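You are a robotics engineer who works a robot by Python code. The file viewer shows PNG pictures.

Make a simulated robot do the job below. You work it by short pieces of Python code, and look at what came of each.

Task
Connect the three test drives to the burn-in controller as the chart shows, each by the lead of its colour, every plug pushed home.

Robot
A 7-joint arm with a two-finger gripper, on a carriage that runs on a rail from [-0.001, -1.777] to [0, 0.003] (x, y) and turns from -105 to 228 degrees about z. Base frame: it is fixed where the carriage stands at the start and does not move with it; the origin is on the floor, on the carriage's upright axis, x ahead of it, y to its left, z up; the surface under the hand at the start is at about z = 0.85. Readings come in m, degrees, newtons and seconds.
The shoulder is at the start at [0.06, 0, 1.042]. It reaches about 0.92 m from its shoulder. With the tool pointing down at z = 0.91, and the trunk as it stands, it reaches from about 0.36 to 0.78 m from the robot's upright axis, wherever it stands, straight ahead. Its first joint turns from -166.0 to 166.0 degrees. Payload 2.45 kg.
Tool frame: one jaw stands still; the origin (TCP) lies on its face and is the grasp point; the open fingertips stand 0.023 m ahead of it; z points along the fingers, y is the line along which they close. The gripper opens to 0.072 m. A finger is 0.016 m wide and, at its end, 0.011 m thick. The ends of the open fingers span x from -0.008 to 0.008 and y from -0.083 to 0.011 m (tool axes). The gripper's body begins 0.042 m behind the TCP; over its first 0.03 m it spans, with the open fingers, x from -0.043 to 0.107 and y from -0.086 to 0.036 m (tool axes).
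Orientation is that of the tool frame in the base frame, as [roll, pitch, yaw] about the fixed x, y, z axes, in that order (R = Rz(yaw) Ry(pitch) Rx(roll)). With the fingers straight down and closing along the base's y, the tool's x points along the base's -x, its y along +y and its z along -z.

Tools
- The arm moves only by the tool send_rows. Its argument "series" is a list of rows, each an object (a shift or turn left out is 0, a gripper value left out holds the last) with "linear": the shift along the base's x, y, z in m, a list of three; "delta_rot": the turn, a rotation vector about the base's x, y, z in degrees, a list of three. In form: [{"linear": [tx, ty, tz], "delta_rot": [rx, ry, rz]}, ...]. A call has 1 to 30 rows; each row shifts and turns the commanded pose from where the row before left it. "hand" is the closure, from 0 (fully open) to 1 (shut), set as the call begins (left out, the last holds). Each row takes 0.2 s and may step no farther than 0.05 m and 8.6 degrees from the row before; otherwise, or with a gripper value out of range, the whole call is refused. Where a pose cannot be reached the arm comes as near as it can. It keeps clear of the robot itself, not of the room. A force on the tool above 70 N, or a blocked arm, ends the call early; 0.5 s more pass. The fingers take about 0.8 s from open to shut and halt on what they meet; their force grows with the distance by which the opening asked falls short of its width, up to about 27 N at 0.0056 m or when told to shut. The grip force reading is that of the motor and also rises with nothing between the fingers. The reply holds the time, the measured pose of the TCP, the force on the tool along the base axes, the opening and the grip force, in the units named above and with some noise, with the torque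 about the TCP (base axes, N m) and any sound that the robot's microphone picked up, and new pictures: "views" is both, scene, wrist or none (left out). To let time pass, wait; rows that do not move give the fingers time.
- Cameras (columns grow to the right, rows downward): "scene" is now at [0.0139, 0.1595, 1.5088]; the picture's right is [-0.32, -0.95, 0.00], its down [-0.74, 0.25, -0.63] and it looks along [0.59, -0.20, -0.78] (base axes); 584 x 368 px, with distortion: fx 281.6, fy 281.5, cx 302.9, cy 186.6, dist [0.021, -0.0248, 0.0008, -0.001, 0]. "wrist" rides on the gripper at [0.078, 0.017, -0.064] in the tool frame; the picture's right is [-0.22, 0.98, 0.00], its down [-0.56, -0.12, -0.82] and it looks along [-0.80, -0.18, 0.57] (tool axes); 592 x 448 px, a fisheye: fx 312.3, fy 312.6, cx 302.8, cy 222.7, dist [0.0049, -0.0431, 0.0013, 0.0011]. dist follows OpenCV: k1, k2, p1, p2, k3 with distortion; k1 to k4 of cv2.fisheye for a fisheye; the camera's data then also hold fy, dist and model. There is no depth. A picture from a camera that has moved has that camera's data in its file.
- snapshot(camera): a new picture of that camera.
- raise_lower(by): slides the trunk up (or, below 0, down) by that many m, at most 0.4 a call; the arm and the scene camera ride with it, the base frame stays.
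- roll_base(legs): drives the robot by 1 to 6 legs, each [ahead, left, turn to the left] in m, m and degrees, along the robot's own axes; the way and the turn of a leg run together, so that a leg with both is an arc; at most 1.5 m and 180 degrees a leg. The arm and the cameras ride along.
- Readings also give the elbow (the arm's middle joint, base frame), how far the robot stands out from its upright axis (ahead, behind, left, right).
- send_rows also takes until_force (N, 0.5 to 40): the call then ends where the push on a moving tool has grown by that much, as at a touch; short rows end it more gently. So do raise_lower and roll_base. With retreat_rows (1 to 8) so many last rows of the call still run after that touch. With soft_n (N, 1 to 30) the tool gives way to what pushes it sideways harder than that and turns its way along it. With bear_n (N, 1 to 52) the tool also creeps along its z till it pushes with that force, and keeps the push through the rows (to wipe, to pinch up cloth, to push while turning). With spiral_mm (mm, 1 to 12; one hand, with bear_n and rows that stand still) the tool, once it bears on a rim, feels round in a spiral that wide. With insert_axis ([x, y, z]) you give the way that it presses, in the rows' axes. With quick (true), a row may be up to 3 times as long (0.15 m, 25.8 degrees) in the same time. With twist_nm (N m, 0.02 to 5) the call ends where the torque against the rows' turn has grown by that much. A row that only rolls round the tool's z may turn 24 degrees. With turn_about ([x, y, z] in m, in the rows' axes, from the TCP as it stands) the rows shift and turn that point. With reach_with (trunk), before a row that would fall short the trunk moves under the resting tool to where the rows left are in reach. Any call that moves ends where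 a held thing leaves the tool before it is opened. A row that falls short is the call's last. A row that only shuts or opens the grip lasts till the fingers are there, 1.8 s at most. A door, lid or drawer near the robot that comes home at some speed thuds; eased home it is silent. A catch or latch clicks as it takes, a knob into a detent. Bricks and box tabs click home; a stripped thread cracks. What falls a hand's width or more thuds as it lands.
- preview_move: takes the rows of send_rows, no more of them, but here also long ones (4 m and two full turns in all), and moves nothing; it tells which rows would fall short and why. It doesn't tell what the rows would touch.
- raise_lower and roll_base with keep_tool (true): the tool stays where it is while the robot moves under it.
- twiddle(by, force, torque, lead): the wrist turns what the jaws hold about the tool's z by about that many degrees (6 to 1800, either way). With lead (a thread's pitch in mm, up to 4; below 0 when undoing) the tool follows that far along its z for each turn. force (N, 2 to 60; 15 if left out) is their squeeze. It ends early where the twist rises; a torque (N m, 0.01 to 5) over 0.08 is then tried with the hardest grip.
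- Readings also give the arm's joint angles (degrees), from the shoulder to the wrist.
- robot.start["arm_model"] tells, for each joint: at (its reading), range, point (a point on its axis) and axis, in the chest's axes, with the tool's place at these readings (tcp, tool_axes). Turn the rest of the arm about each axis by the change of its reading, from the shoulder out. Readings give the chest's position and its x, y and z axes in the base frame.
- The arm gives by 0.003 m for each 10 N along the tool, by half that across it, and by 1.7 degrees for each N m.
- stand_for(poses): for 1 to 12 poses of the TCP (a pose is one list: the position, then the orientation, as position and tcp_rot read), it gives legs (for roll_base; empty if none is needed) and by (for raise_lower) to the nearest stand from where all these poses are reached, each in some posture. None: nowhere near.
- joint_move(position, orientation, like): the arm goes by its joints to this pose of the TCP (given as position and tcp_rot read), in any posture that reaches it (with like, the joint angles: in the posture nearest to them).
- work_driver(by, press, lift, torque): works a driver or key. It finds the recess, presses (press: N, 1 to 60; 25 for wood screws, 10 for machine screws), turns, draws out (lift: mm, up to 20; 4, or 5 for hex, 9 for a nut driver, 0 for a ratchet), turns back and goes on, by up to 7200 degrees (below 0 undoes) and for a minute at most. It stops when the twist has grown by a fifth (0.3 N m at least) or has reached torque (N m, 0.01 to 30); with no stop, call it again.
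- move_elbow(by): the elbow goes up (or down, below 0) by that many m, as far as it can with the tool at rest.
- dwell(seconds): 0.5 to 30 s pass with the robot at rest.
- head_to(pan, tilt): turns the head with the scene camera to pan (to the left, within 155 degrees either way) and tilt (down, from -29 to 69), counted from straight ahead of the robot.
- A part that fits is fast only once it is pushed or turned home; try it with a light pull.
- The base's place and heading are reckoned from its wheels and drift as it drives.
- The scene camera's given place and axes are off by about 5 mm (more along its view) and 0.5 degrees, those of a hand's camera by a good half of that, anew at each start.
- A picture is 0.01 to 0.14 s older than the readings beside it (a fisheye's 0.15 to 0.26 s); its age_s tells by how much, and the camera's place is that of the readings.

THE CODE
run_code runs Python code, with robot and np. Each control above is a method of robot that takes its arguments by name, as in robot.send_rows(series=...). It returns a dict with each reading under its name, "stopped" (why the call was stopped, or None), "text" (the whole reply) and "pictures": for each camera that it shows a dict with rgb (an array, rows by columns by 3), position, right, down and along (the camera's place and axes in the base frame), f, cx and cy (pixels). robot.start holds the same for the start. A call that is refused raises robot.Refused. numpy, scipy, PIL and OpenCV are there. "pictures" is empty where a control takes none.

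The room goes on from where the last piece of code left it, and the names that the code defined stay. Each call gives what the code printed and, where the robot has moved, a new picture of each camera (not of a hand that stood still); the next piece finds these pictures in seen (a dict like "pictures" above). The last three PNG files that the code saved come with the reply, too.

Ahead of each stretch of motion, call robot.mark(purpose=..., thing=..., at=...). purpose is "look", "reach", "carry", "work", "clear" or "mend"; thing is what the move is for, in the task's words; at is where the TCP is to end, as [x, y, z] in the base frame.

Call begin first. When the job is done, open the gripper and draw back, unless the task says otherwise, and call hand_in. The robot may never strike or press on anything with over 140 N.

Request:
begin()

```text
The code runs in /workdir/runs/start0.
clock: 0.0
position: [0.4243, -0.244, 1.1548]
tcp_rot: [-179.9, 0.0, 179.9]
force: [0.1, -0.3, -0.8]
ft_torque: [0.0, 0.01, -0.02]
gripper_width: 0.0721
finger_force: 0.0
joint angles: [40.5, 12.9, 8.2, 100.7, -24.2, 78.6, -54.0]
elbow: [0.1592, -0.0783, 1.4289]
trunk travel left (down, up): [-0.525, 0.065]
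robot x, y, heading: [-0.0024, -0.0003, 0.2]
stands out: [0.49, 0.228, 0.225, 1.987]
chest position: [-0.0002, 0.0001, 1.0417]
chest axes: [[1.0, 0.0, 0.0], [0.0, 1.0, 0.0], [0.0, 0.0, 1.0]]
head pan, tilt: [-18.7, 51.2]
at 0 s; pictures: scene, wrist
```

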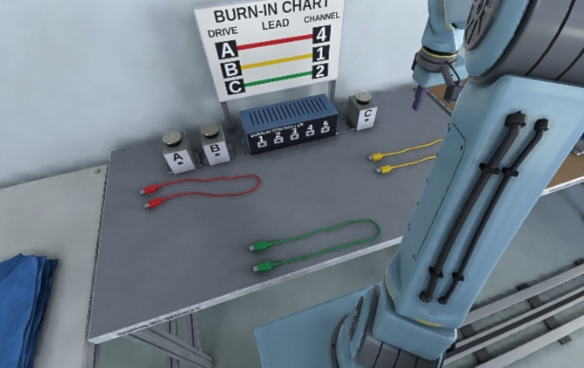

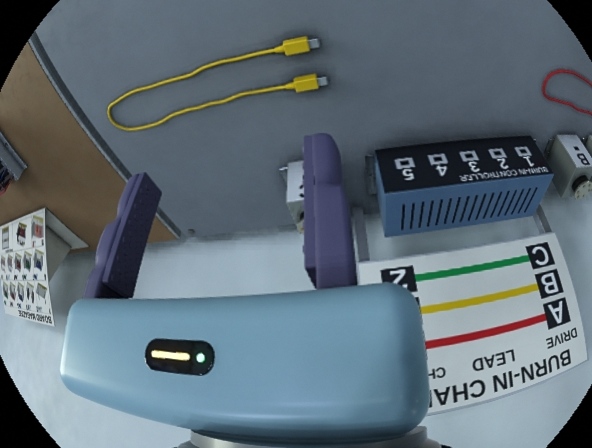

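```python
from PIL import Image
import cv2, json
st=robot.start
print({k:(v if k!='pictures' else None) for k,v in st.items()})
for k,p in st['pictures'].items():
    print(k,{a:b for a,b in p.items() if a!='rgb'})
def save(p,name,s=3,box=None):
    im=Image.fromarray(p['rgb'] if isinstance(p,dict) else p)
    if box: im=im.crop(box)
    im=im.resize((int(im.width*s),int(im.height*s)),Image.LANCZOS); im.save(name)
save(st['pictures']['scene'],'s.png',3)
save(st['pictures']['wrist'],'w.png',3)
```

```text
{'stopped': None, 'text': 'clock: 0.0\nposition: [0.4243, -0.244, 1.1548]\ntcp_rot: [-179.9, 0.0, 179.9]\nforce: [0.1, -0.3, -0.8]\nft_torque: [0.0, 0.01, -0.02]\ngripper_width: 0.0721\nfinger_force: 0.0\njoint angles: [40.5, 12.9, 8.2, 100.7, -24.2, 78.6, -54.0]\nelbow: [0.1592, -0.0783, 1.4289]\ntrunk travel left (down, up): [-0.525, 0.065]\nrobot x, y, heading: [-0.0024, -0.0003, 0.2]\nstands out: [0.49, 0.228, 0.225, 1.987]\nchest position: [-0.0002, 0.0001, 1.0417]\nchest axes: [[1.0, 0.0, 0.0], [0.0, 1.0, 0.0], [0.0, 0.0, 1.0]]\nhead pan, tilt: [-18.7, 51.2]', 'clock': 0.0, 'position': [0.4243, -0.244, 1.1548], 'tcp_rot': [-179.9, 0.0, 179.9], 'force': [0.1, -0.3, -0.8], 'ft_torque': [0.0, 0.01, -0.02], 'gripper_width': 0.0721, 'finger_force': 0.0, 'joint angles': [40.5, 12.9, 8.2, 100.7, -24.2, 78.6, -54.0], 'elbow': [0.1592, -0.0783, 1.4289], 'trunk travel left (down, up)': [-0.525, 0.065], 'robot x, y, heading': [-0.0024, -0.0003, 0.2], 'stands out': [0.49, 0.228, 0.225, 1.987], 'chest position': [-0.0002, 0.0001, 1.0417], 'chest axes': [[1.0, 0.0, 0.0], [0.0, 1.0, 0.0], [0.0, 0.0, 1.0]], 'head pan, tilt': [-18.7, 51.2], 'pictures': None, 'arm_model': {'at': [40.48, 12.86, 8.17, 100.73, -24.25, 78.63, -54.0], 'range': [[-164.0, 164.0], [-84.0, 118.0], [-147.0,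 147.0], [2.0, 147.0], [-164.0, 164.0], [-164.0, 164.0], [-172.0, 172.0]], 'point': [[0.06, 0.0, -0.1684], [0.06, 0.0, 0.0], [0.0806, -0.0176, 0.1187], [0.1603, -0.0785, 0.3873], [0.2535, -0.1376, 0.3811], [0.4255, -0.244, 0.2934], [0.4255, -0.244, 0.2234]], 'axis': [[0.0, 0.0, -1.0], [0.6491, 0.7607, 0.0], [0.1693, -0.1445, 0.9749], [0.5372, 0.8429, 0.0316], [0.7803, -0.4824, -0.3979], [0.7006, 0.5089, -0.5001], [0.0001, 0.0, -1.0]], 'slides': [False, False, False, False, False, False, False], 'tcp': [0.4255, -0.244, 0.1118], 'tool_axes': [[-1.0, 0.0001, -0.0001], [0.0001, 1.0, 0.0], [0.0001, 0.0, -1.0]]}}
scene {'position': array([0.0139, 0.1595, 1.5088]), 'right': array([-0.3211, -0.9471,  0.    ]), 'down': array([-0.738 ,  0.2502, -0.6267]), 'along': array([ 0.5936, -0.2012, -0.7792]), 'f': 281.6, 'cx': 302.9, 'cy': 186.6, 'fy': 281.5, 'dist': array([ 0.021 , -0.0248,  0.0008, -0.001 ,  0.    ]), 'model': 'radial', 'age_s': 0.118}
wrist {'position': array([ 0.3465, -0.2253,  1.2181]), 'right': array([2.169e-01, 9.762e-01, 2.000e-04]), 'down': array([ 0.5601, -0.1247,  0.8189]), 'along': array([ 0.7995, -0.1775, -0.5739]), 'f': 312.3, 'cx': 302.8, 'cy': 222.7, 'fy': 312.6, 'dist': array([ 0.0049, -0.0431,  0.0013,  0.0011]), 'model': 'fisheye', 'age_s': 0.169}
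at 0 s; pictures: s.png, w.png
```

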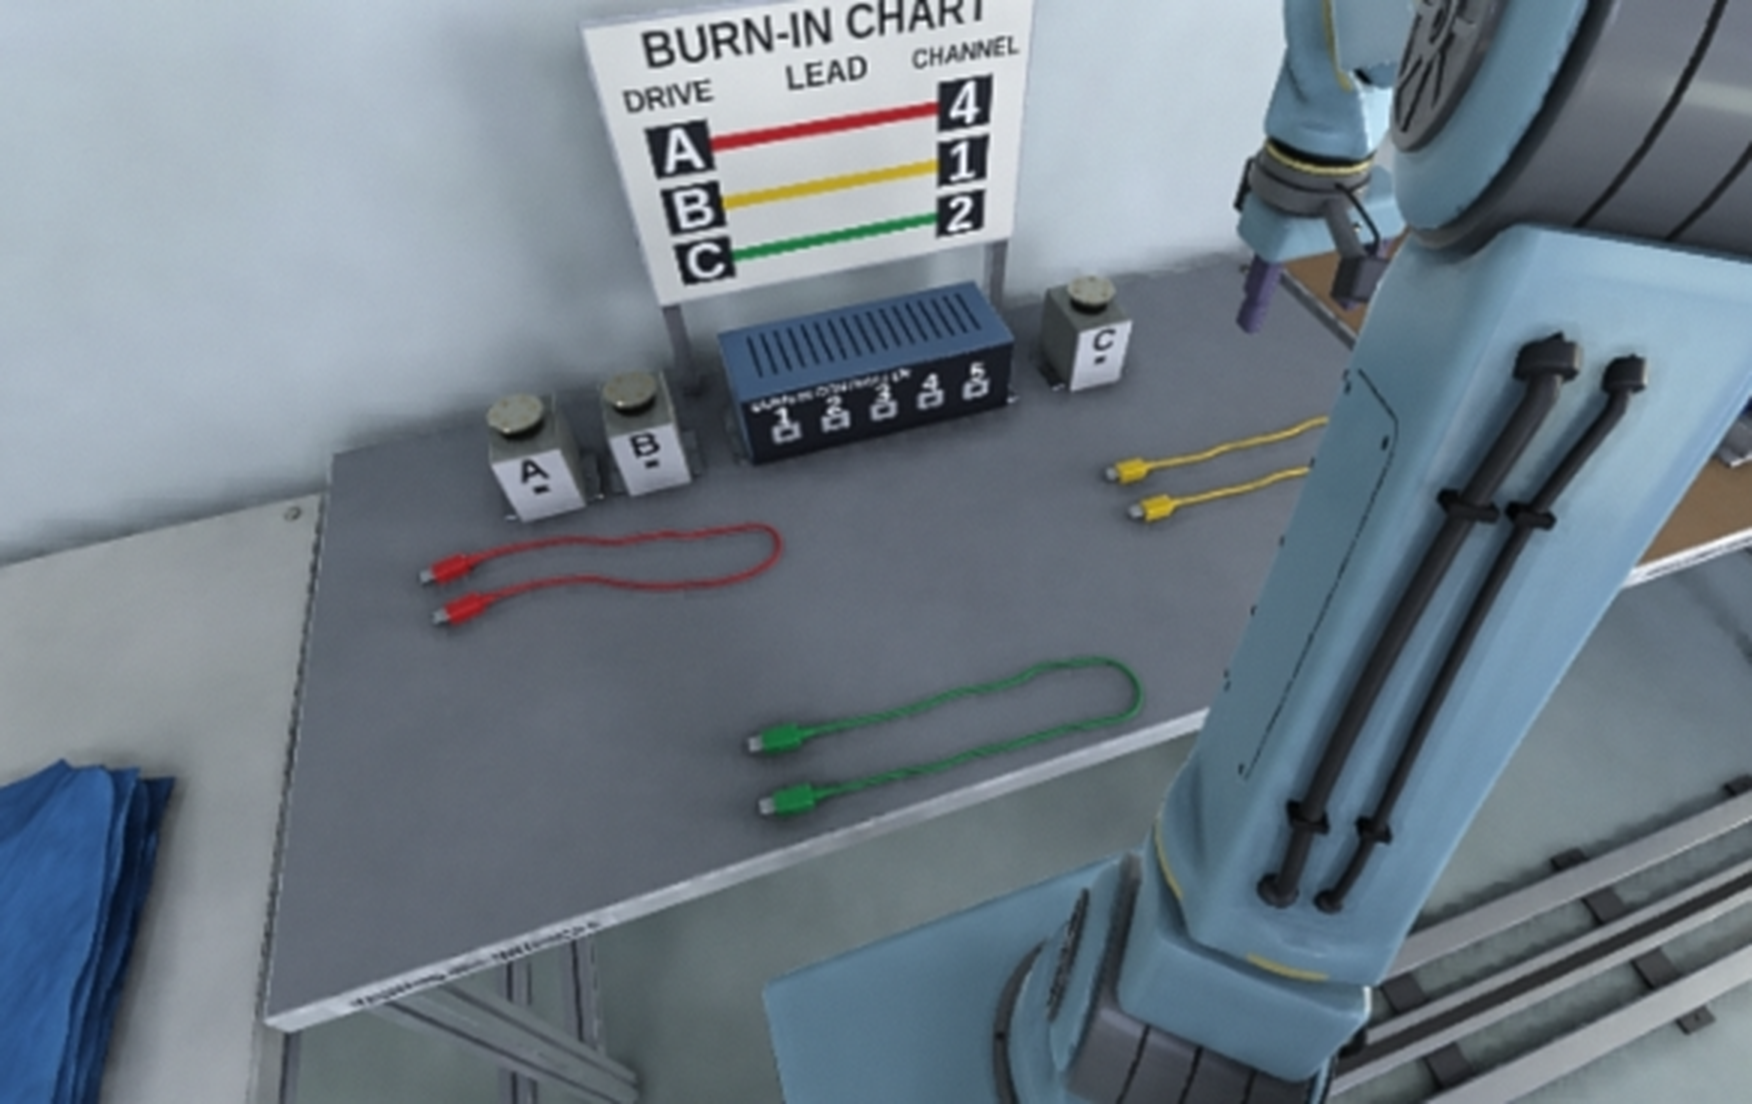

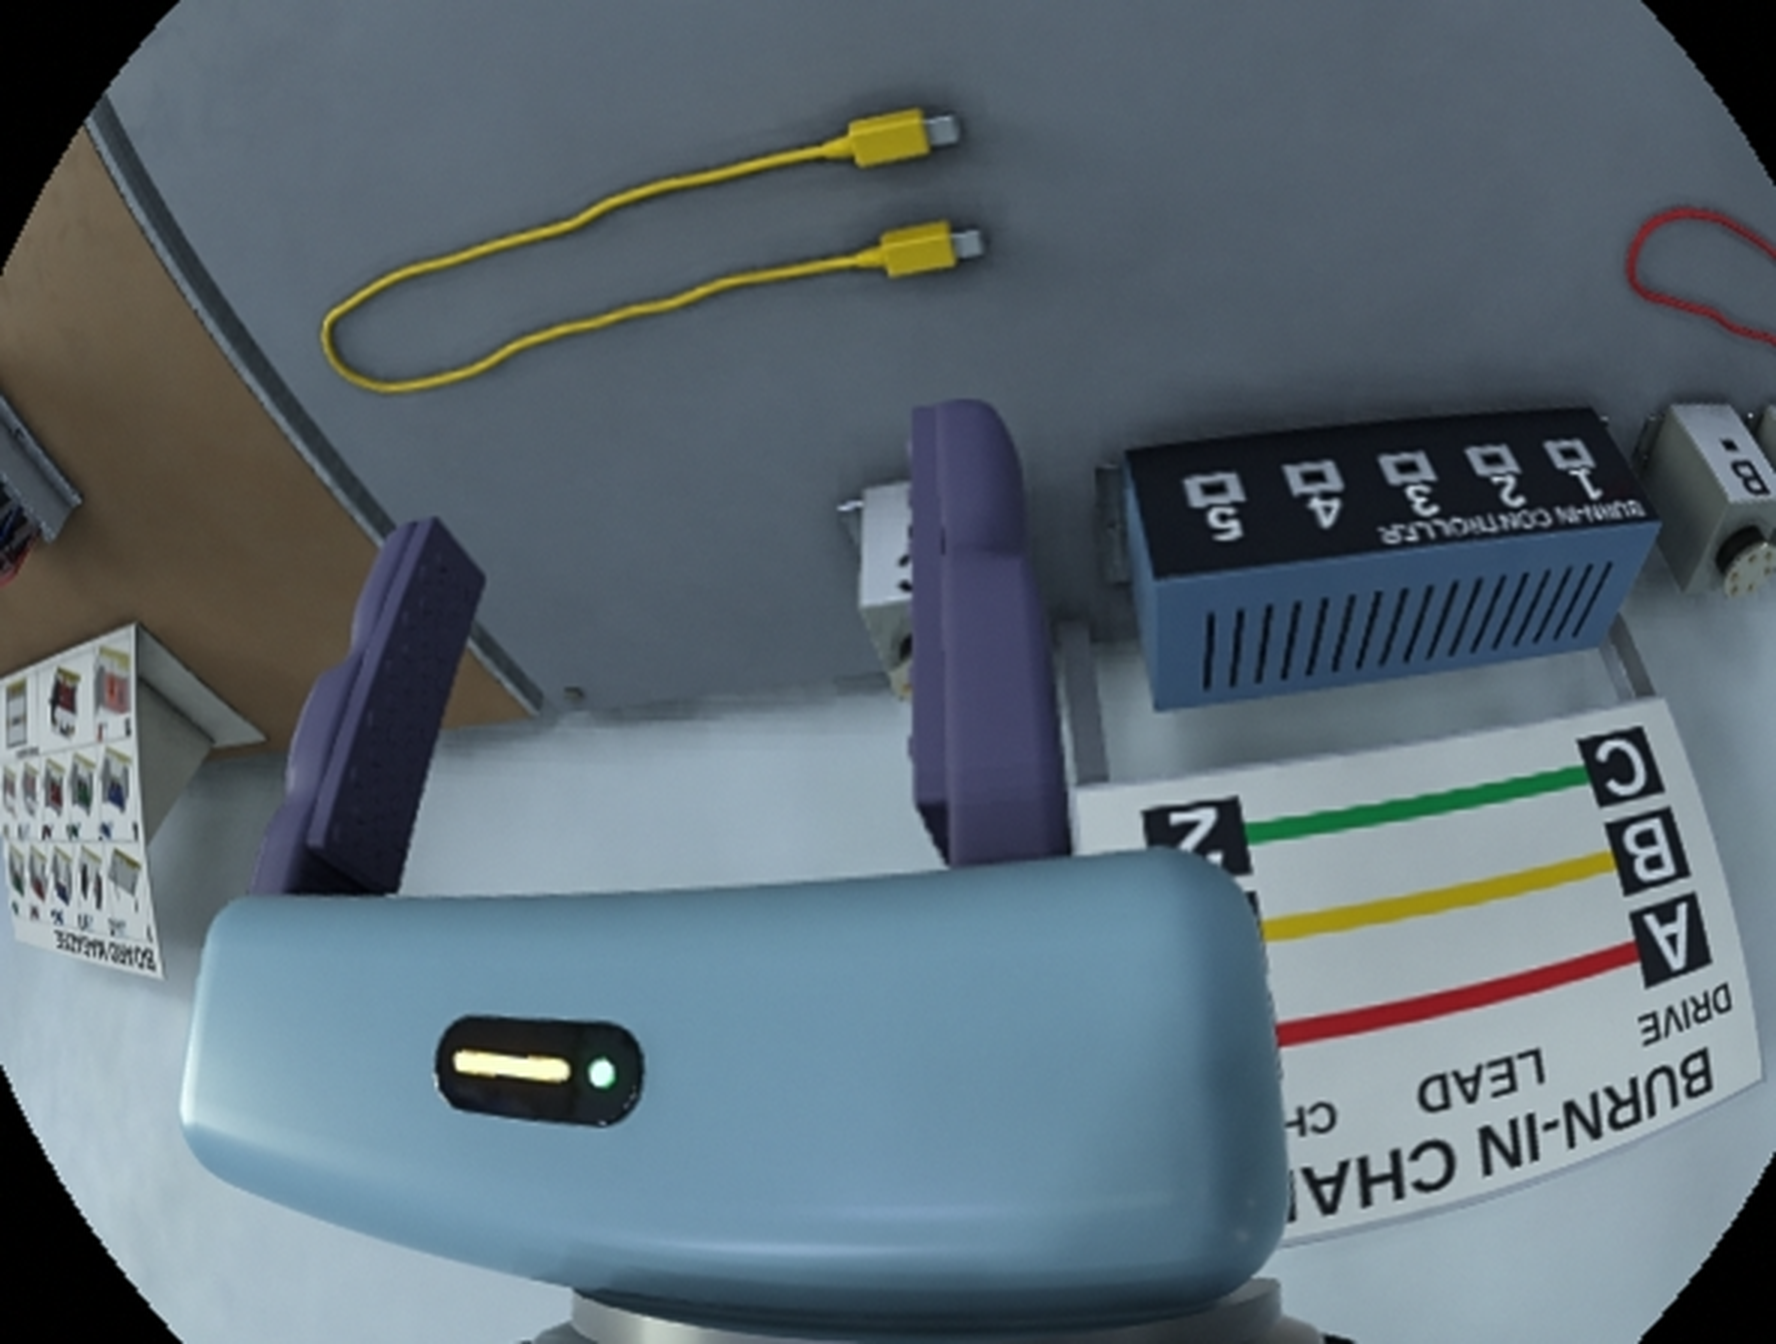

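```python
from scipy.spatial.transform import Rotation as Rot
np.set_printoptions(precision=4,suppress=True)
def Kof(p): return np.array([[p['f'],0,p['cx']],[0,p['fy'],p['cy']],[0,0,1.]])
def Rc(p):
    M=np.array([p['right'],p['down'],p['along']]).T
    U,_,Vt=np.linalg.svd(M); return U@Vt
def ray(p,uv):
    a=np.array(uv,float).reshape(1,1,2)
    if p['model']=='fisheye':
        x=(uv[0]-p['cx'])/p['f']; y=(uv[1]-p['cy'])/p['fy']; td=np.hypot(x,y); k=p['dist']; t=td
        for i in range(30): t=td/(1+k[0]*t**2+k[1]*t**4+k[2]*t**6+k[3]*t**8)
        d=np.array([np.sin(t)*x/td,np.sin(t)*y/td,np.cos(t)])
    else:
        n=cv2.undistortPoints(a,Kof(p),np.array(p['dist']))[0,0]; d=np.array([n[0],n[1],1.])
    d=Rc(p)@d; return d/np.linalg.norm(d)
def proj(p,X):
    X=np.atleast_2d(np.array(X,float)); c=(X-p['position'])@Rc(p)
    if p['model']=='fisheye':
        r=np.hypot(c[:,0],c[:,1]); t=np.arctan2(r,c[:,2]); k=p['dist']
        td=t*(1+k[0]*t**2+k[1]*t**4+k[2]*t**6+k[3]*t**8)
        o=np.c_[p['f']*td*c[:,0]/r+p['cx'],p['fy']*td*c[:,1]/r+p['cy']]
    else:
        o=cv2.projectPoints(c,np.zeros(3),np.zeros(3),Kof(p),np.array(p['dist']))[0][:,0]
    return o if len(o)>1 else o[0]
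def onplane(p,uv,ax=2,val=0.85):
    d=ray(p,uv); o=p['position']; return o+d*(val-o[ax])/d[ax]
def tri(obs):
    A=np.zeros((3,3)); b=np.zeros(3)
    for p,uv in obs:
        d=ray(p,uv); M=np.eye(3)-np.outer(d,d); A+=M; b+=M@p['position']
    X=np.linalg.solve(A,b); return X,[np.round(proj(p,X)-np.array(uv),1) for p,uv in obs]
S0=st['pictures']['scene']; W0=st['pictures']['wrist']
def u3(x,y,s=3): return ((x+.5)/s-.5,(y+.5)/s-.5)
for n,a,b in [('1',(787,432),(1568,452)),('2',(836,420),(1492,459)),('3',(884,409),(1406,466)),('4',(930,398),(1313,477)),('5',(976,388),(1214,490)),('B',(652,463),(1729,444)),
 ('y1',(1131,470),(917,249)),('y2',(1158,508),(888,137)),('ctl bl',(753,463),(1597,408)),('ctl br',(1007,405),(1127,452)),('ctl tr',(1014,342),(1156,578)),('ctl tl',(738,402),(1660,520))]:
    print(n,*tri([(S0,u3(*a)),(W0,u3(*b))]))
for n,a in [('r1',(450,569)),('r2',(464,609)),('g1',(782,739)),('g2',(796,799)),('y1',(1131,470)),('y2',(1158,508)),('r1tip',(422,578)),('r2tip',(434,619)),('g1tip',(748,745)),('g2tip',(759,806))]:
    print(n,onplane(S0,u3(*a),2,0.857))
for n,a in [('Abl',(524,521)),('Abr',(585,506)),('Bbl',(632,496)),('Bbr',(691,482)),('Cbl',(1070,390)),('Cbr',(1119,380)),('edge',(268,1019)),('edge',(1200,710)),('back',(335,455))]:
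    print(n,onplane(S0,u3(*a),2,0.85))
```

```text
1 [0.6869 0.0677 0.8911] [array([0.4, 1.4]), array([0.5, 2.8])]
2 [0.6859 0.0138 0.8934] [array([0.4, 1.4]), array([0.5, 3. ])]
3 [ 0.6847 -0.04    0.8945] [array([0.4, 1.5]), array([0.6, 3.2])]
4 [ 0.6846 -0.0928  0.8957] [array([0.4, 1.4]), array([0.6, 3.2])]
5 [ 0.6826 -0.1458  0.898 ] [array([0.3, 1.2]), array([0.6, 2.8])]
B [0.6874 0.2098 0.8898] [array([0.5, 1.4]), array([0.4, 2.4])]
y1 [ 0.5353 -0.2633  0.8768] [array([0.3, 0.3]), array([0.6, 0.8])]
y2 [ 0.4818 -0.2641  0.8751] [array([-0.2, -0.2]), array([-0.5, -0.5])]
ctl bl [0.6857 0.109  0.8586] [array([0.5, 1.6]), array([0.6, 3. ])]
ctl br [ 0.6789 -0.1845  0.8665] [array([0.4, 1.1]), array([0.7, 2.4])]
ctl tr [ 0.6806 -0.1846  0.9509] [array([0.2, 1.4]), array([0.4, 3.3])]
ctl tl [0.6922 0.1116 0.9404] [array([0.3, 1.4]), array([0.3, 2.7])]
r1 [0.6451 0.4198 0.857 ]
r2 [0.5902 0.4074 0.857 ]
g1 [0.362  0.1554 0.857 ]
g2 [0.3066 0.1569 0.857 ]
y1 [ 0.553  -0.2764  0.857 ]
y2 [ 0.4943 -0.2765  0.857 ]
r1tip [0.6421 0.4454 0.857 ]
r2tip [0.5871 0.4338 0.857 ]
g1tip [0.3658 0.1837 0.857 ]
g2tip [0.3104 0.1863 0.857 ]
Abl [0.6943 0.3505 0.85  ]
Abr [0.6956 0.2891 0.85  ]
Bbl [0.6944 0.2406 0.85  ]
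Bbr [0.6951 0.1779 0.85  ]
Cbl [ 0.7023 -0.2761  0.85  ]
Cbr [ 0.7001 -0.3401  0.85  ]
edge [0.2717 0.5432 0.85  ]
edge [ 0.2756 -0.1974  0.85  ]
back [0.8625 0.5428 0.85  ]
at 0 s; pictures: none, as the robot has not moved
```

```python
def snap(cam,n=6):
    ps=[robot.snapshot(camera=cam) for i in range(n)]
    p=dict(ps[-1]['pictures'][cam]); p['rgb']=np.clip(np.mean([q['pictures'][cam]['rgb'].astype(float) for q in ps],0)+.5,0,255).astype(np.uint8)
    p['position']=np.mean([q['pictures'][cam]['position'] for q in ps],0)
    for k in ('right','down','along'): p[k]=np.mean([q['pictures'][cam][k] for q in ps],0)
    p['r']={k:v for k,v in ps[-1].items() if k!='pictures'}
    return p
r=robot.snapshot(camera='wrist'); print(r.keys(), r['text'])
W0=snap('wrist',8); S0=snap('scene',8)
print(W0['position'],W0['along'],S0['position'])
def Rtool(rpy): return Rot.from_euler('xyz',rpy,degrees=True).as_matrix()
P0=np.array(st['position']);R0=Rtool(st['tcp_rot'])
print('cam in tool',R0.T@(W0['position']-P0),R0.T@Rc(W0))
def crop(p,box,s,name,pts=None,grid=10):
    im=cv2.resize(p['rgb'][box[1]:box[3],box[0]:box[2]],None,fx=s,fy=s,interpolation=cv2.INTER_CUBIC).copy()
    if grid:
        for x in range((box[0]//grid+1)*grid,box[2],grid):
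            X=int((x-box[0]+.5)*s); cv2.line(im,(X,0),(X,8),(255,255,0),1); cv2.putText(im,str(x),(X-12,20),0,0.4,(255,255,0),1)
        for y in range((box[1]//grid+1)*grid,box[3],grid):
            Y=int((y-box[1]+.5)*s); cv2.line(im,(0,Y),(8,Y),(255,255,0),1); cv2.putText(im,str(y),(10,Y+4),0,0.4,(255,255,0),1)
    if pts is not None:
        for q in np.atleast_2d(pts):
            cv2.drawMarker(im,(int((q[0]-box[0]+.5)*s),int((q[1]-box[1]+.5)*s)),(255,0,255),cv2.MARKER_CROSS,10,1)
    Image.fromarray(im).save(name)
pts=np.array([[x,y,0.023] for x in(-.008,.008) for y in (0,.011,-.072,-.083)]+[[0,0,0]])
uv=proj(W0,P0+pts@R0.T); print(np.c_[pts,uv])
crop(W0,(100,20,380,240),5,'a.png',uv)
crop(W0,(360,120,592,240),6,'b.png')
crop(S0,(130,80,410,220),6,'c.png')
```

```text
dict_keys(['stopped', 'text', 'taken', 'pictures']) taken
[ 0.3465 -0.2253  1.2181] [ 0.7995 -0.1775 -0.5739] [0.0139 0.1595 1.5088]
cam in tool [ 0.0778  0.0185 -0.0633] [[-0.2152 -0.5604 -0.7998]
 [ 0.9766 -0.1251 -0.1751]
 [-0.0019 -0.8187  0.5742]]
[[ -0.008    0.       0.023  303.5208 170.9847]
 [ -0.008    0.011    0.023  331.2237 166.8264]
 [ -0.008   -0.072    0.023  152.9308 198.5657]
 [ -0.008   -0.083    0.023  136.0022 202.2568]
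 [  0.008    0.       0.023  293.9272 140.5288]
 [  0.008    0.011    0.023  324.3738 135.4935]
 [  0.008   -0.072    0.023  134.3127 176.2586]
 [  0.008   -0.083    0.023  117.3243 181.1313]
 [  0.       0.       0.     298.5301 204.5275]]
at 0 s; pictures: a.png, b.png, c.png
```

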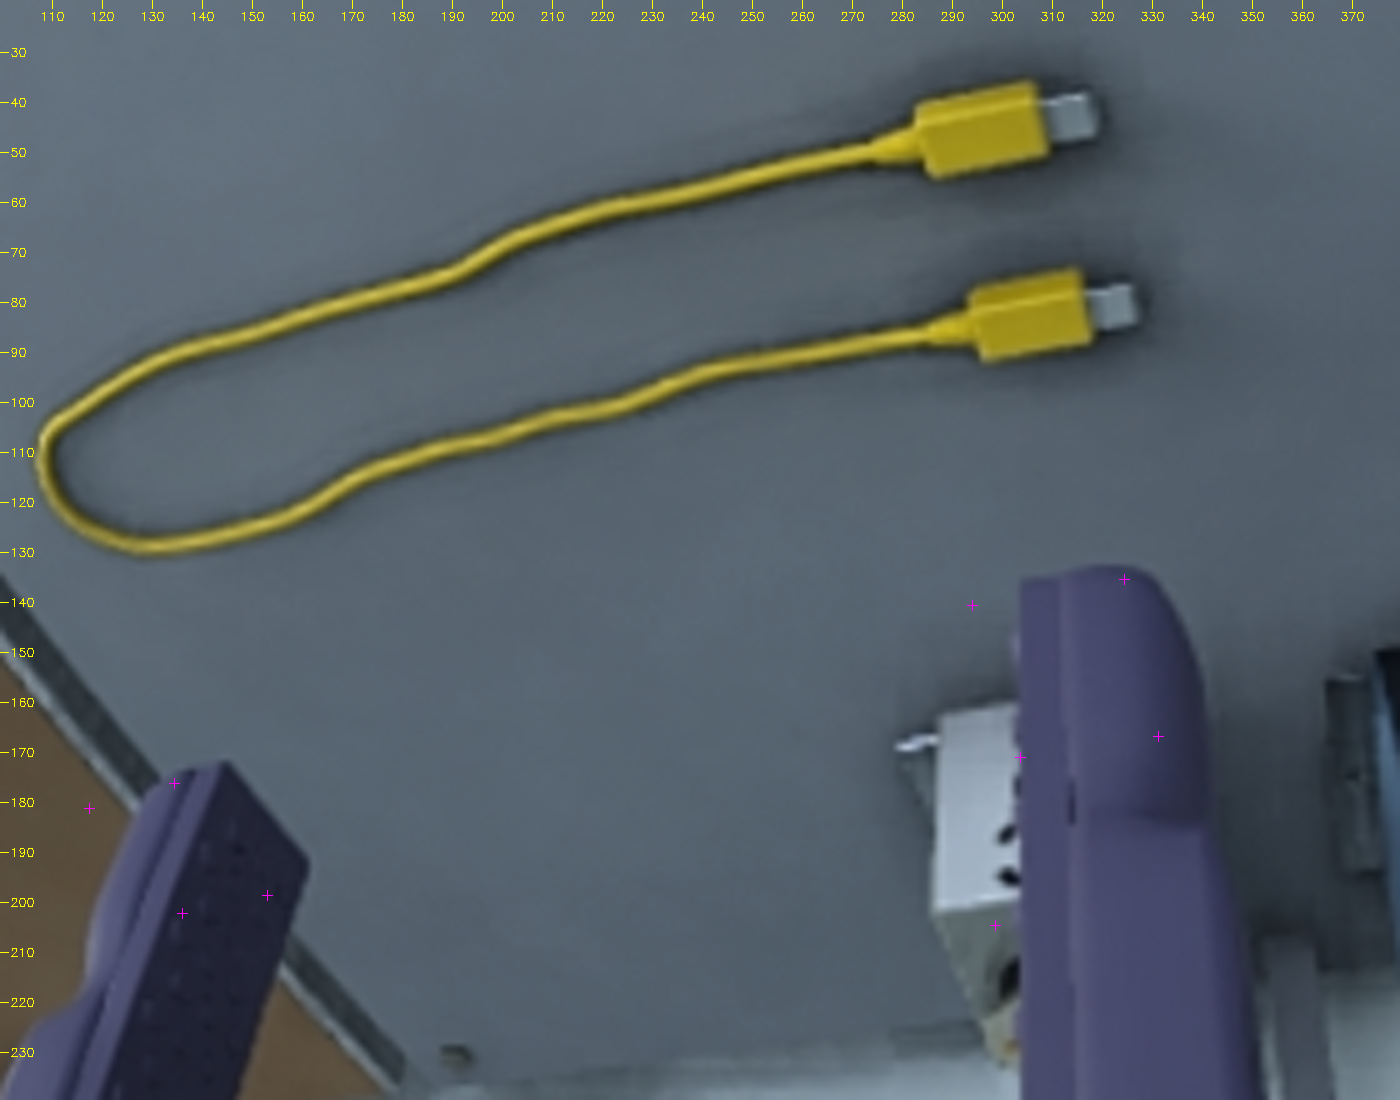

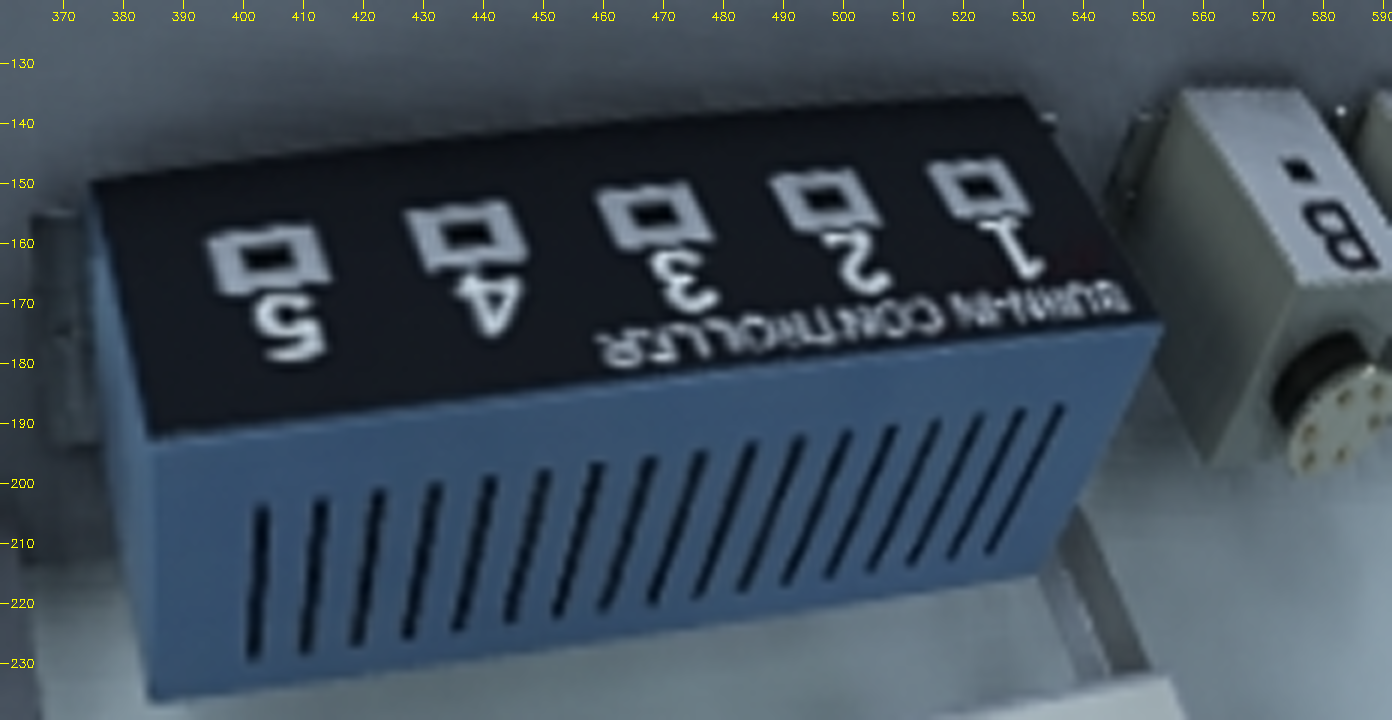

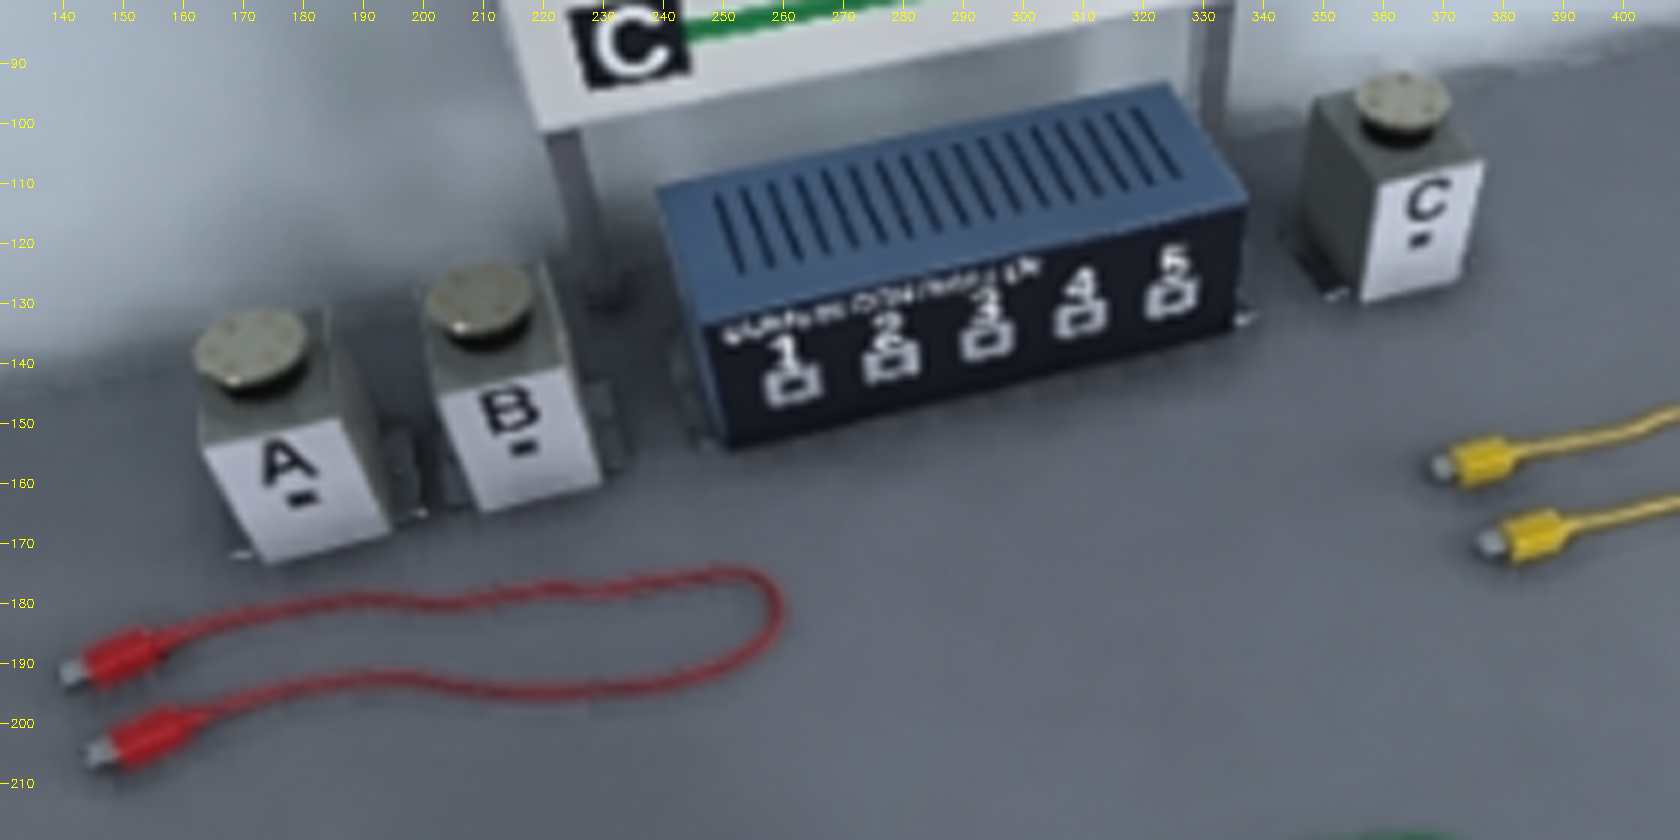

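```python
for n,a in [('Atl',(163.5,154.3)),('Atr',(185.5,149)),('Abl',(174.3,173.5)),('Abr',(194.7,168.3)),('As',(179.7,162.7)),('Bs',(216.8,154.1)),('Cs',(366,119.6)),('ctl tl',(246,133.5)),('ctl bl',(250.5,154.5)),('1',(261.7,143.7)),('5',(324.8,129))]:
    print(n,onplane(S0,a,0,0.695))
print('flange front',onplane(S0,(171.2,137.2),0,0.735))
def Rhand(yaw,tilt=0):
    # yaw: heading of the plug's tip (0 = +x); tilt: fingers lean toward that heading
    return Rot.from_euler('z',yaw,degrees=True).as_matrix()@Rot.from_euler('y',-tilt,degrees=True).as_matrix()@np.diag([-1.,1,-1])
print(Rhand(0,15))
def rpy(R): return Rot.from_matrix(R).as_euler('xyz',degrees=True)
def row(Pa,Ra,Pb,Rb): return {'linear':[float(v) for v in (np.array(Pb)-Pa)],'delta_rot':[float(v) for v in Rot.from_matrix(Rb@Ra.T).as_rotvec(degrees=True)]}
Pc=np.array([0.4253,-0.2439,1.1535]); Rcmd=Rhand(0,0)
for tl in (0,10):
    seq=[([0.55,0.1,1.0],Rhand(40,tl)),([0.635,0.42,0.875],Rhand(90,tl)),([0.62,0.36,0.93],Rhand(20,tl)),([0.68,0.33,0.91],Rhand(0,tl)),([0.58,0.407,0.875],Rhand(90,tl)),([0.68,-0.083,0.91],Rhand(0,tl)),([0.543,-0.276,0.875],Rhand(90,tl)),([0.68,0.078,0.91],Rhand(0,tl)),([0.352,0.155,0.875],Rhand(90,tl)),([0.297,0.157,0.875],Rhand(90,tl))]
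    rows=[];a,b=Pc,Rcmd
    for P,R in seq: rows.append(row(a,b,P,R)); a,b=np.array(P),R
    print(robot.preview_move(series=rows)['text'])
```

```text
Atl [0.695  0.3522 0.9325]
Atr [0.695  0.2904 0.9345]
Abl [0.695  0.3511 0.8486]
Abr [0.695  0.2888 0.8507]
As [0.695  0.3222 0.8874]
Bs [0.695  0.211  0.8887]
Cs [ 0.695  -0.3024  0.8931]
ctl tl [0.695  0.1105 0.944 ]
ctl bl [0.695  0.1099 0.8549]
1 [0.695  0.0682 0.8902]
5 [ 0.695  -0.1491  0.8926]
flange front [0.735  0.3214 0.9551]
[[-0.9659  0.      0.2588]
 [ 0.      1.      0.    ]
 [-0.2588  0.     -0.9659]]
would fall short: row 10 (row 10: joint 4 at its end (1 is at the shoulder); short by 0.009 m and 0.0 degrees; the last pose is in reach with the trunk moved by -0.05 m; with reach_with the robot looks for a place from which the rows are in reach)
would fall short: row 10 (row 10: joint 4 at its end (1 is at the shoulder); short by 0.027 m and 0.0 degrees; the last pose is in reach with the trunk moved by -0.15 m; with reach_with the robot looks for a place from which the rows are in reach)
at 0 s; pictures: scene, wrist
```

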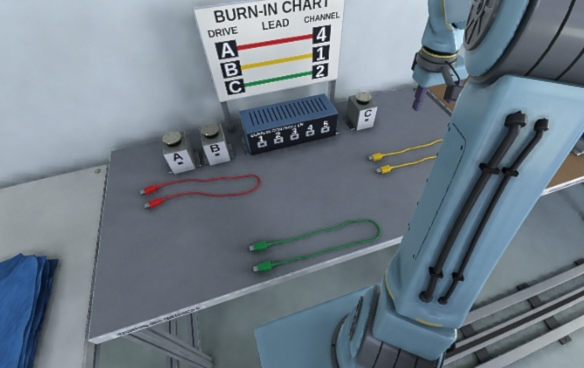

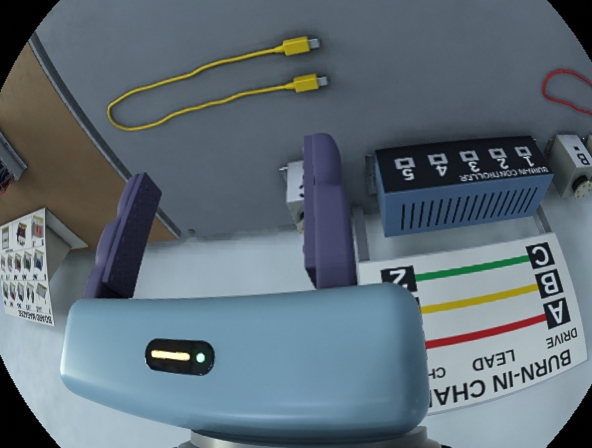

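```python
from scipy.spatial.transform import Slerp
from scipy.interpolate import PchipInterpolator, CubicSpline
LOG=[]
def plan(wps,vmax=0.04,wmax=7.5,ease=True,nmin=2):
    Ps=np.array([Pc]+[np.array(w[0],float) for w in wps]); Rs=[Rcmd]+[w[1] for w in wps]
    rv=np.array([Rot.from_matrix(R@Rcmd.T).as_rotvec(degrees=True) for R in Rs])
    d=[max(np.linalg.norm(Ps[i+1]-Ps[i])/vmax,np.linalg.norm(rv[i+1]-rv[i])/wmax,1e-3) for i in range(len(wps))]
    s=np.r_[0,np.cumsum(d)]
    f=PchipInterpolator(s,np.c_[Ps,rv]) if len(wps)>1 else (lambda t:np.array([np.interp(t,s,c) for c in np.c_[Ps,rv].T]).T)
    ss=np.linspace(0,s[-1],400); Q=f(ss)
    ds=np.maximum(np.linalg.norm(np.diff(Q[:,:3],axis=0),axis=1)/vmax,np.linalg.norm(np.diff(Q[:,3:],axis=0),axis=1)/wmax)+1e-9
    L=np.r_[0,np.cumsum(ds)]
    n=max(nmin,int(np.ceil(L[-1]+(1.6 if ease else 0))))
    w=np.ones(n)
    if ease and n>=4: w[0]=w[-1]=0.4; w[1]=w[-2]=0.8
    t=np.interp(np.cumsum(w)/w.sum()*L[-1],L,ss); Q=f(t)
    rows=[];a,b=Pc,Rcmd
    for q in Q:
        R=Rot.from_rotvec(q[3:],degrees=True).as_matrix()@Rcmd
        rows.append(row(a,b,q[:3],R)); a,b=q[:3],R
    return rows,a,b
def brief(r):
    print({k:r.get(k) for k in ('stopped','position','tcp_rot','force','ft_torque','gripper_width','finger_force','joint angles')})
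    for l in r['text'].split('\n'):
        if l.split(':')[0] not in ('clock','position','tcp_rot','force','ft_torque','gripper_width','finger_force','joint angles','elbow','trunk travel left (down, up)','robot x, y, heading','stands out','chest position','chest axes','head pan, tilt'): print('  >',l)
def go(wps,vmax=0.04,wmax=7.5,ease=True,hold=0,**kw):
    global Pc,Rcmd
    rows,a,b=plan(wps,vmax,wmax,ease)
    rows+= [{'linear':[0,0,0]}]*hold
    r=robot.send_rows(series=rows,**kw)
    Pc,Rcmd=a,b
    LOG.append((Pc.copy(),Rcmd.copy(),{k:v for k,v in r.items() if k!='pictures'}))
    brief(r); print('cmd',Pc,rpy(Rcmd),'err mm',(np.array(r['position'])-Pc)*1000,len(rows),'rows')
    return r
V={'W0':W0}; W0['cmd']=(Pc.copy(),Rcmd.copy())
def look(name,n=6):
    p=snap('wrist',n); p['cmd']=(Pc.copy(),Rcmd.copy()); V[name]=p
    print(name,'cam in cmd tool',Rcmd.T@(p['position']-Pc),rpy(Rcmd.T@Rc(p)))
    return p
print(Rcmd.T@(W0['position']-Pc),rpy(Rcmd.T@Rc(W0)))
robot.mark(purpose='reach',thing='red lead, first plug',at=[0.635,0.42,0.875])
r=go([([0.54,0.0,1.01],Rhand(10,4))])
W1=look('W1'); S1=snap('scene')
save(W1,'a.png',3); crop(S1,(200,0,480,200),5,'b.png')
```

```text
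[ 0.0788  0.0186 -0.0646] [-54.9797   0.0137 102.5278]
{'stopped': None, 'position': [0.5394, 0.0002, 1.0097], 'tcp_rot': [-179.7, 3.8, -170.3], 'force': [0.6, -0.6, -0.5], 'ft_torque': [0.01, 0.0, -0.02], 'gripper_width': 0.0721, 'finger_force': 0.0, 'joint angles': [11.4, 26.3, 14.7, 109.0, -21.9, 49.0, -14.3]}
  > joints allow a turn about the tool's z of: [320.0, -190.0]
cmd [0.54 0.   1.01] [-180.    4. -170.] err mm [-0.6  0.2 -0.3] 10 rows
W1 cam in cmd tool [ 0.08    0.0176 -0.0648] [-54.824   -0.2402 102.8058]
at 2 s; pictures: scene, wrist, a.png, b.png
```

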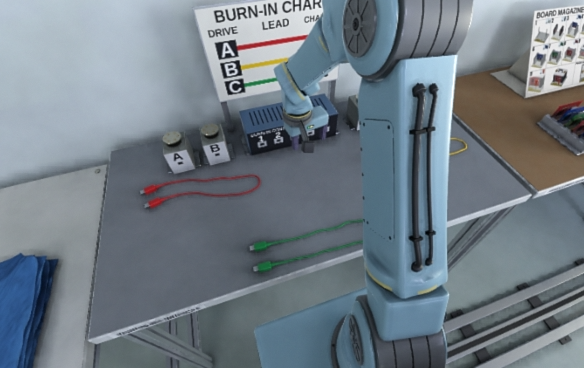

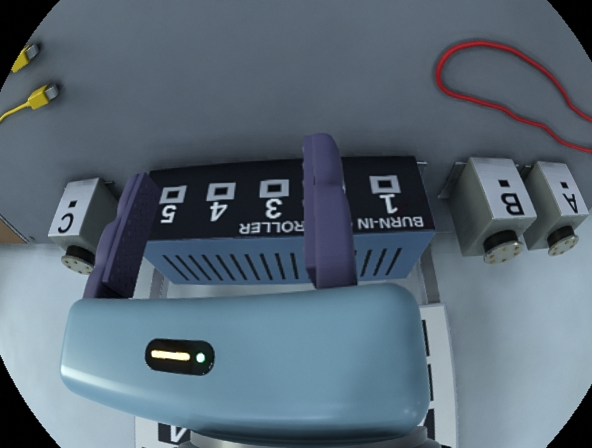

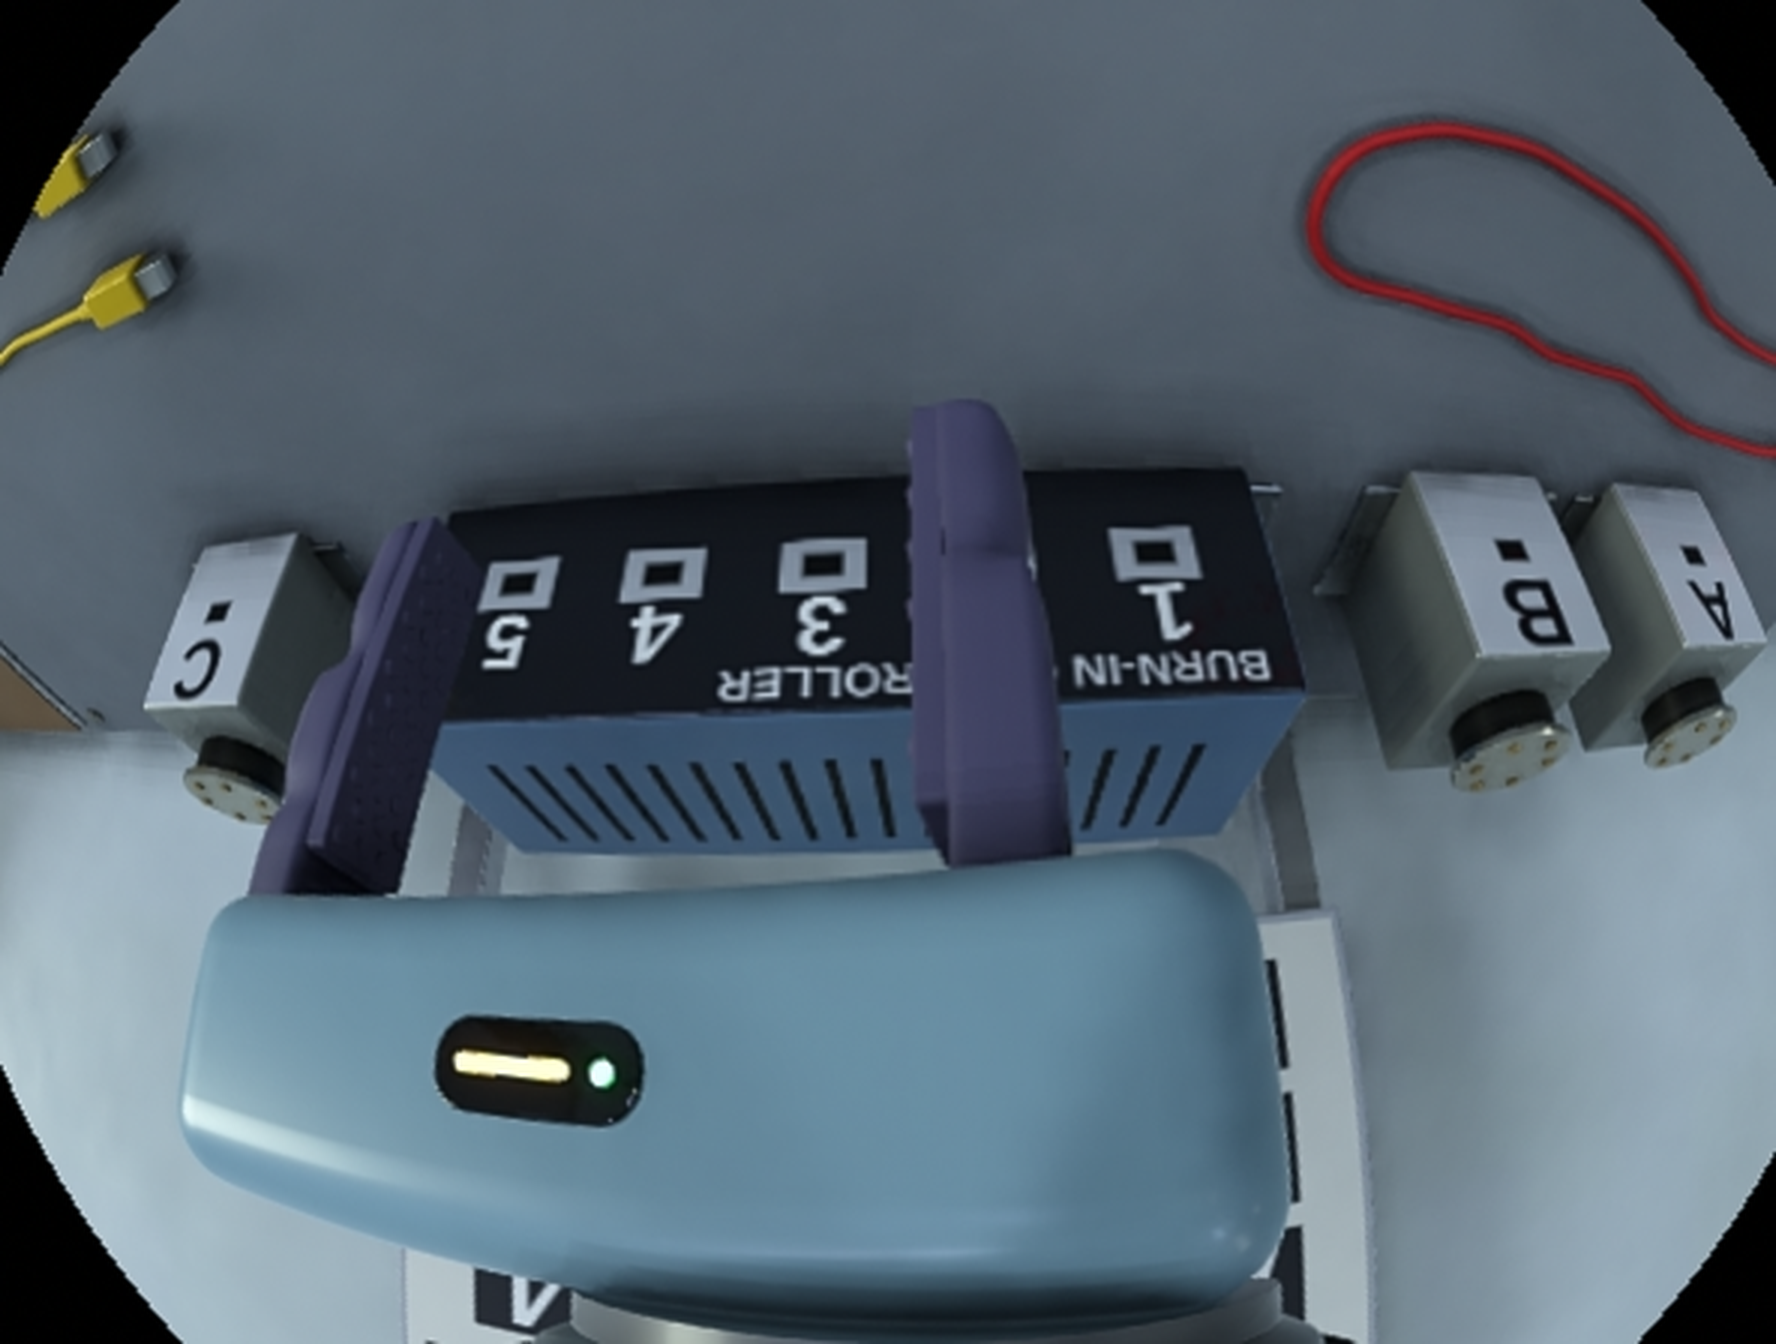

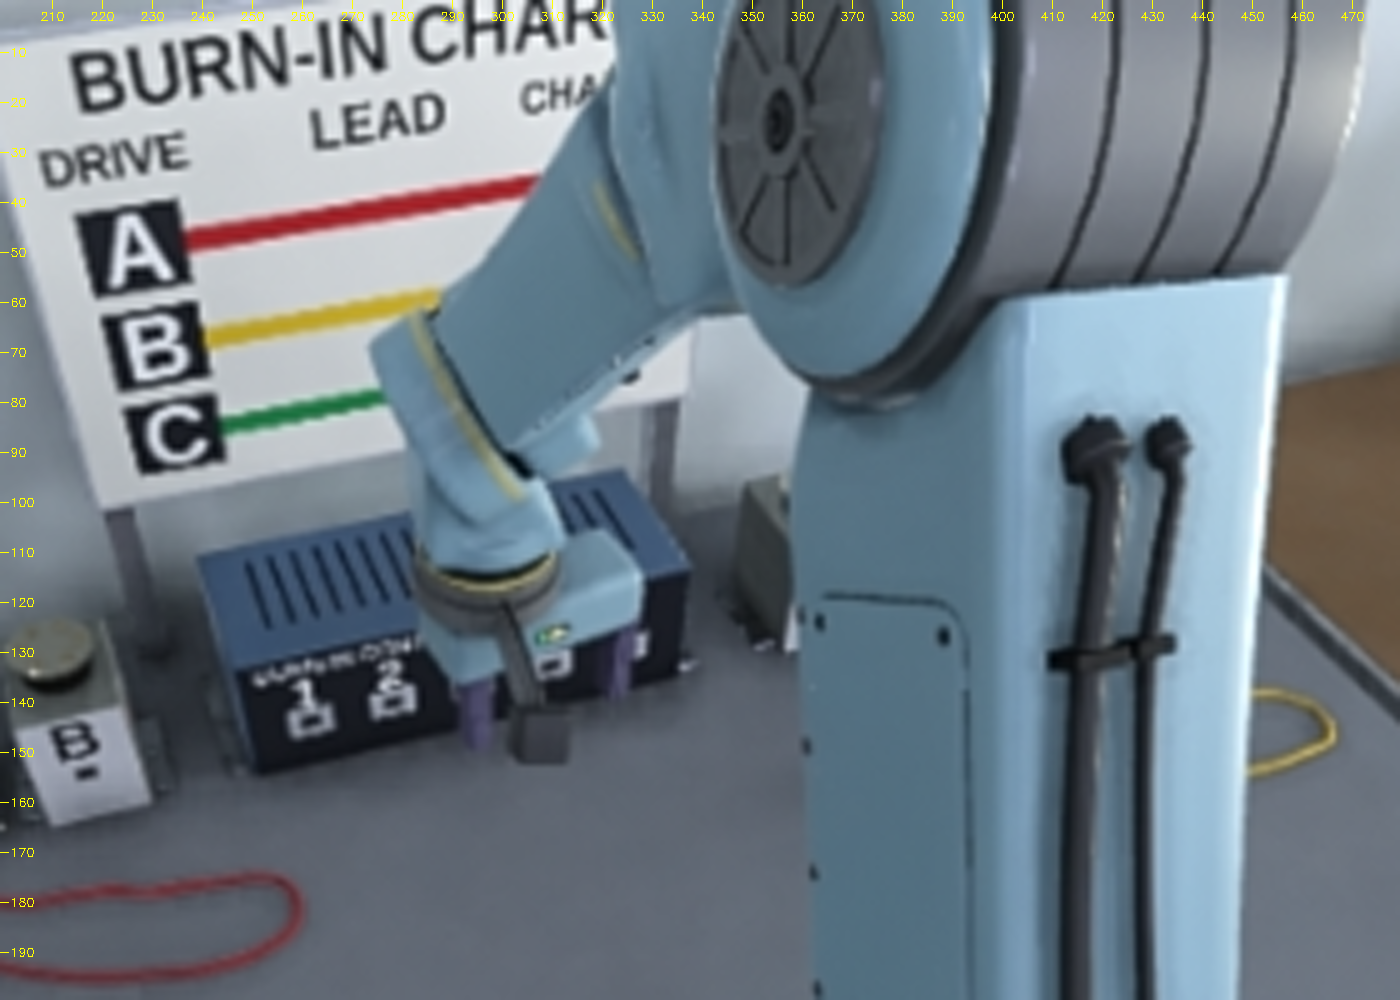

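```python
r=go([([0.585,0.29,0.965],Rhand(55,7))])
W2=look('W2'); S2=snap('scene')
save(W2,'a.png',3); crop(S2,(100,40,300,220),7,'b.png')
```

```text
{'stopped': None, 'position': [0.5842, 0.2887, 0.9654], 'tcp_rot': [-180.0, 6.9, -124.8], 'force': [-0.3, 0.5, 0.5], 'ft_torque': [0.02, 0.01, -0.03], 'gripper_width': 0.0721, 'finger_force': 0.2, 'joint angles': [-12.6, 44.8, 25.3, 85.8, -34.7, 55.6, -26.9]}
  > joints allow a turn about the tool's z of: [310.0, -160.0]
cmd [0.585 0.29  0.965] [ 180.    7. -125.] err mm [-0.8 -1.3  0.4] 10 rows
W2 cam in cmd tool [ 0.0801  0.0177 -0.0643] [-54.7508   0.0293 102.4357]
at 5 s; pictures: scene, wrist, a.png, b.png
```

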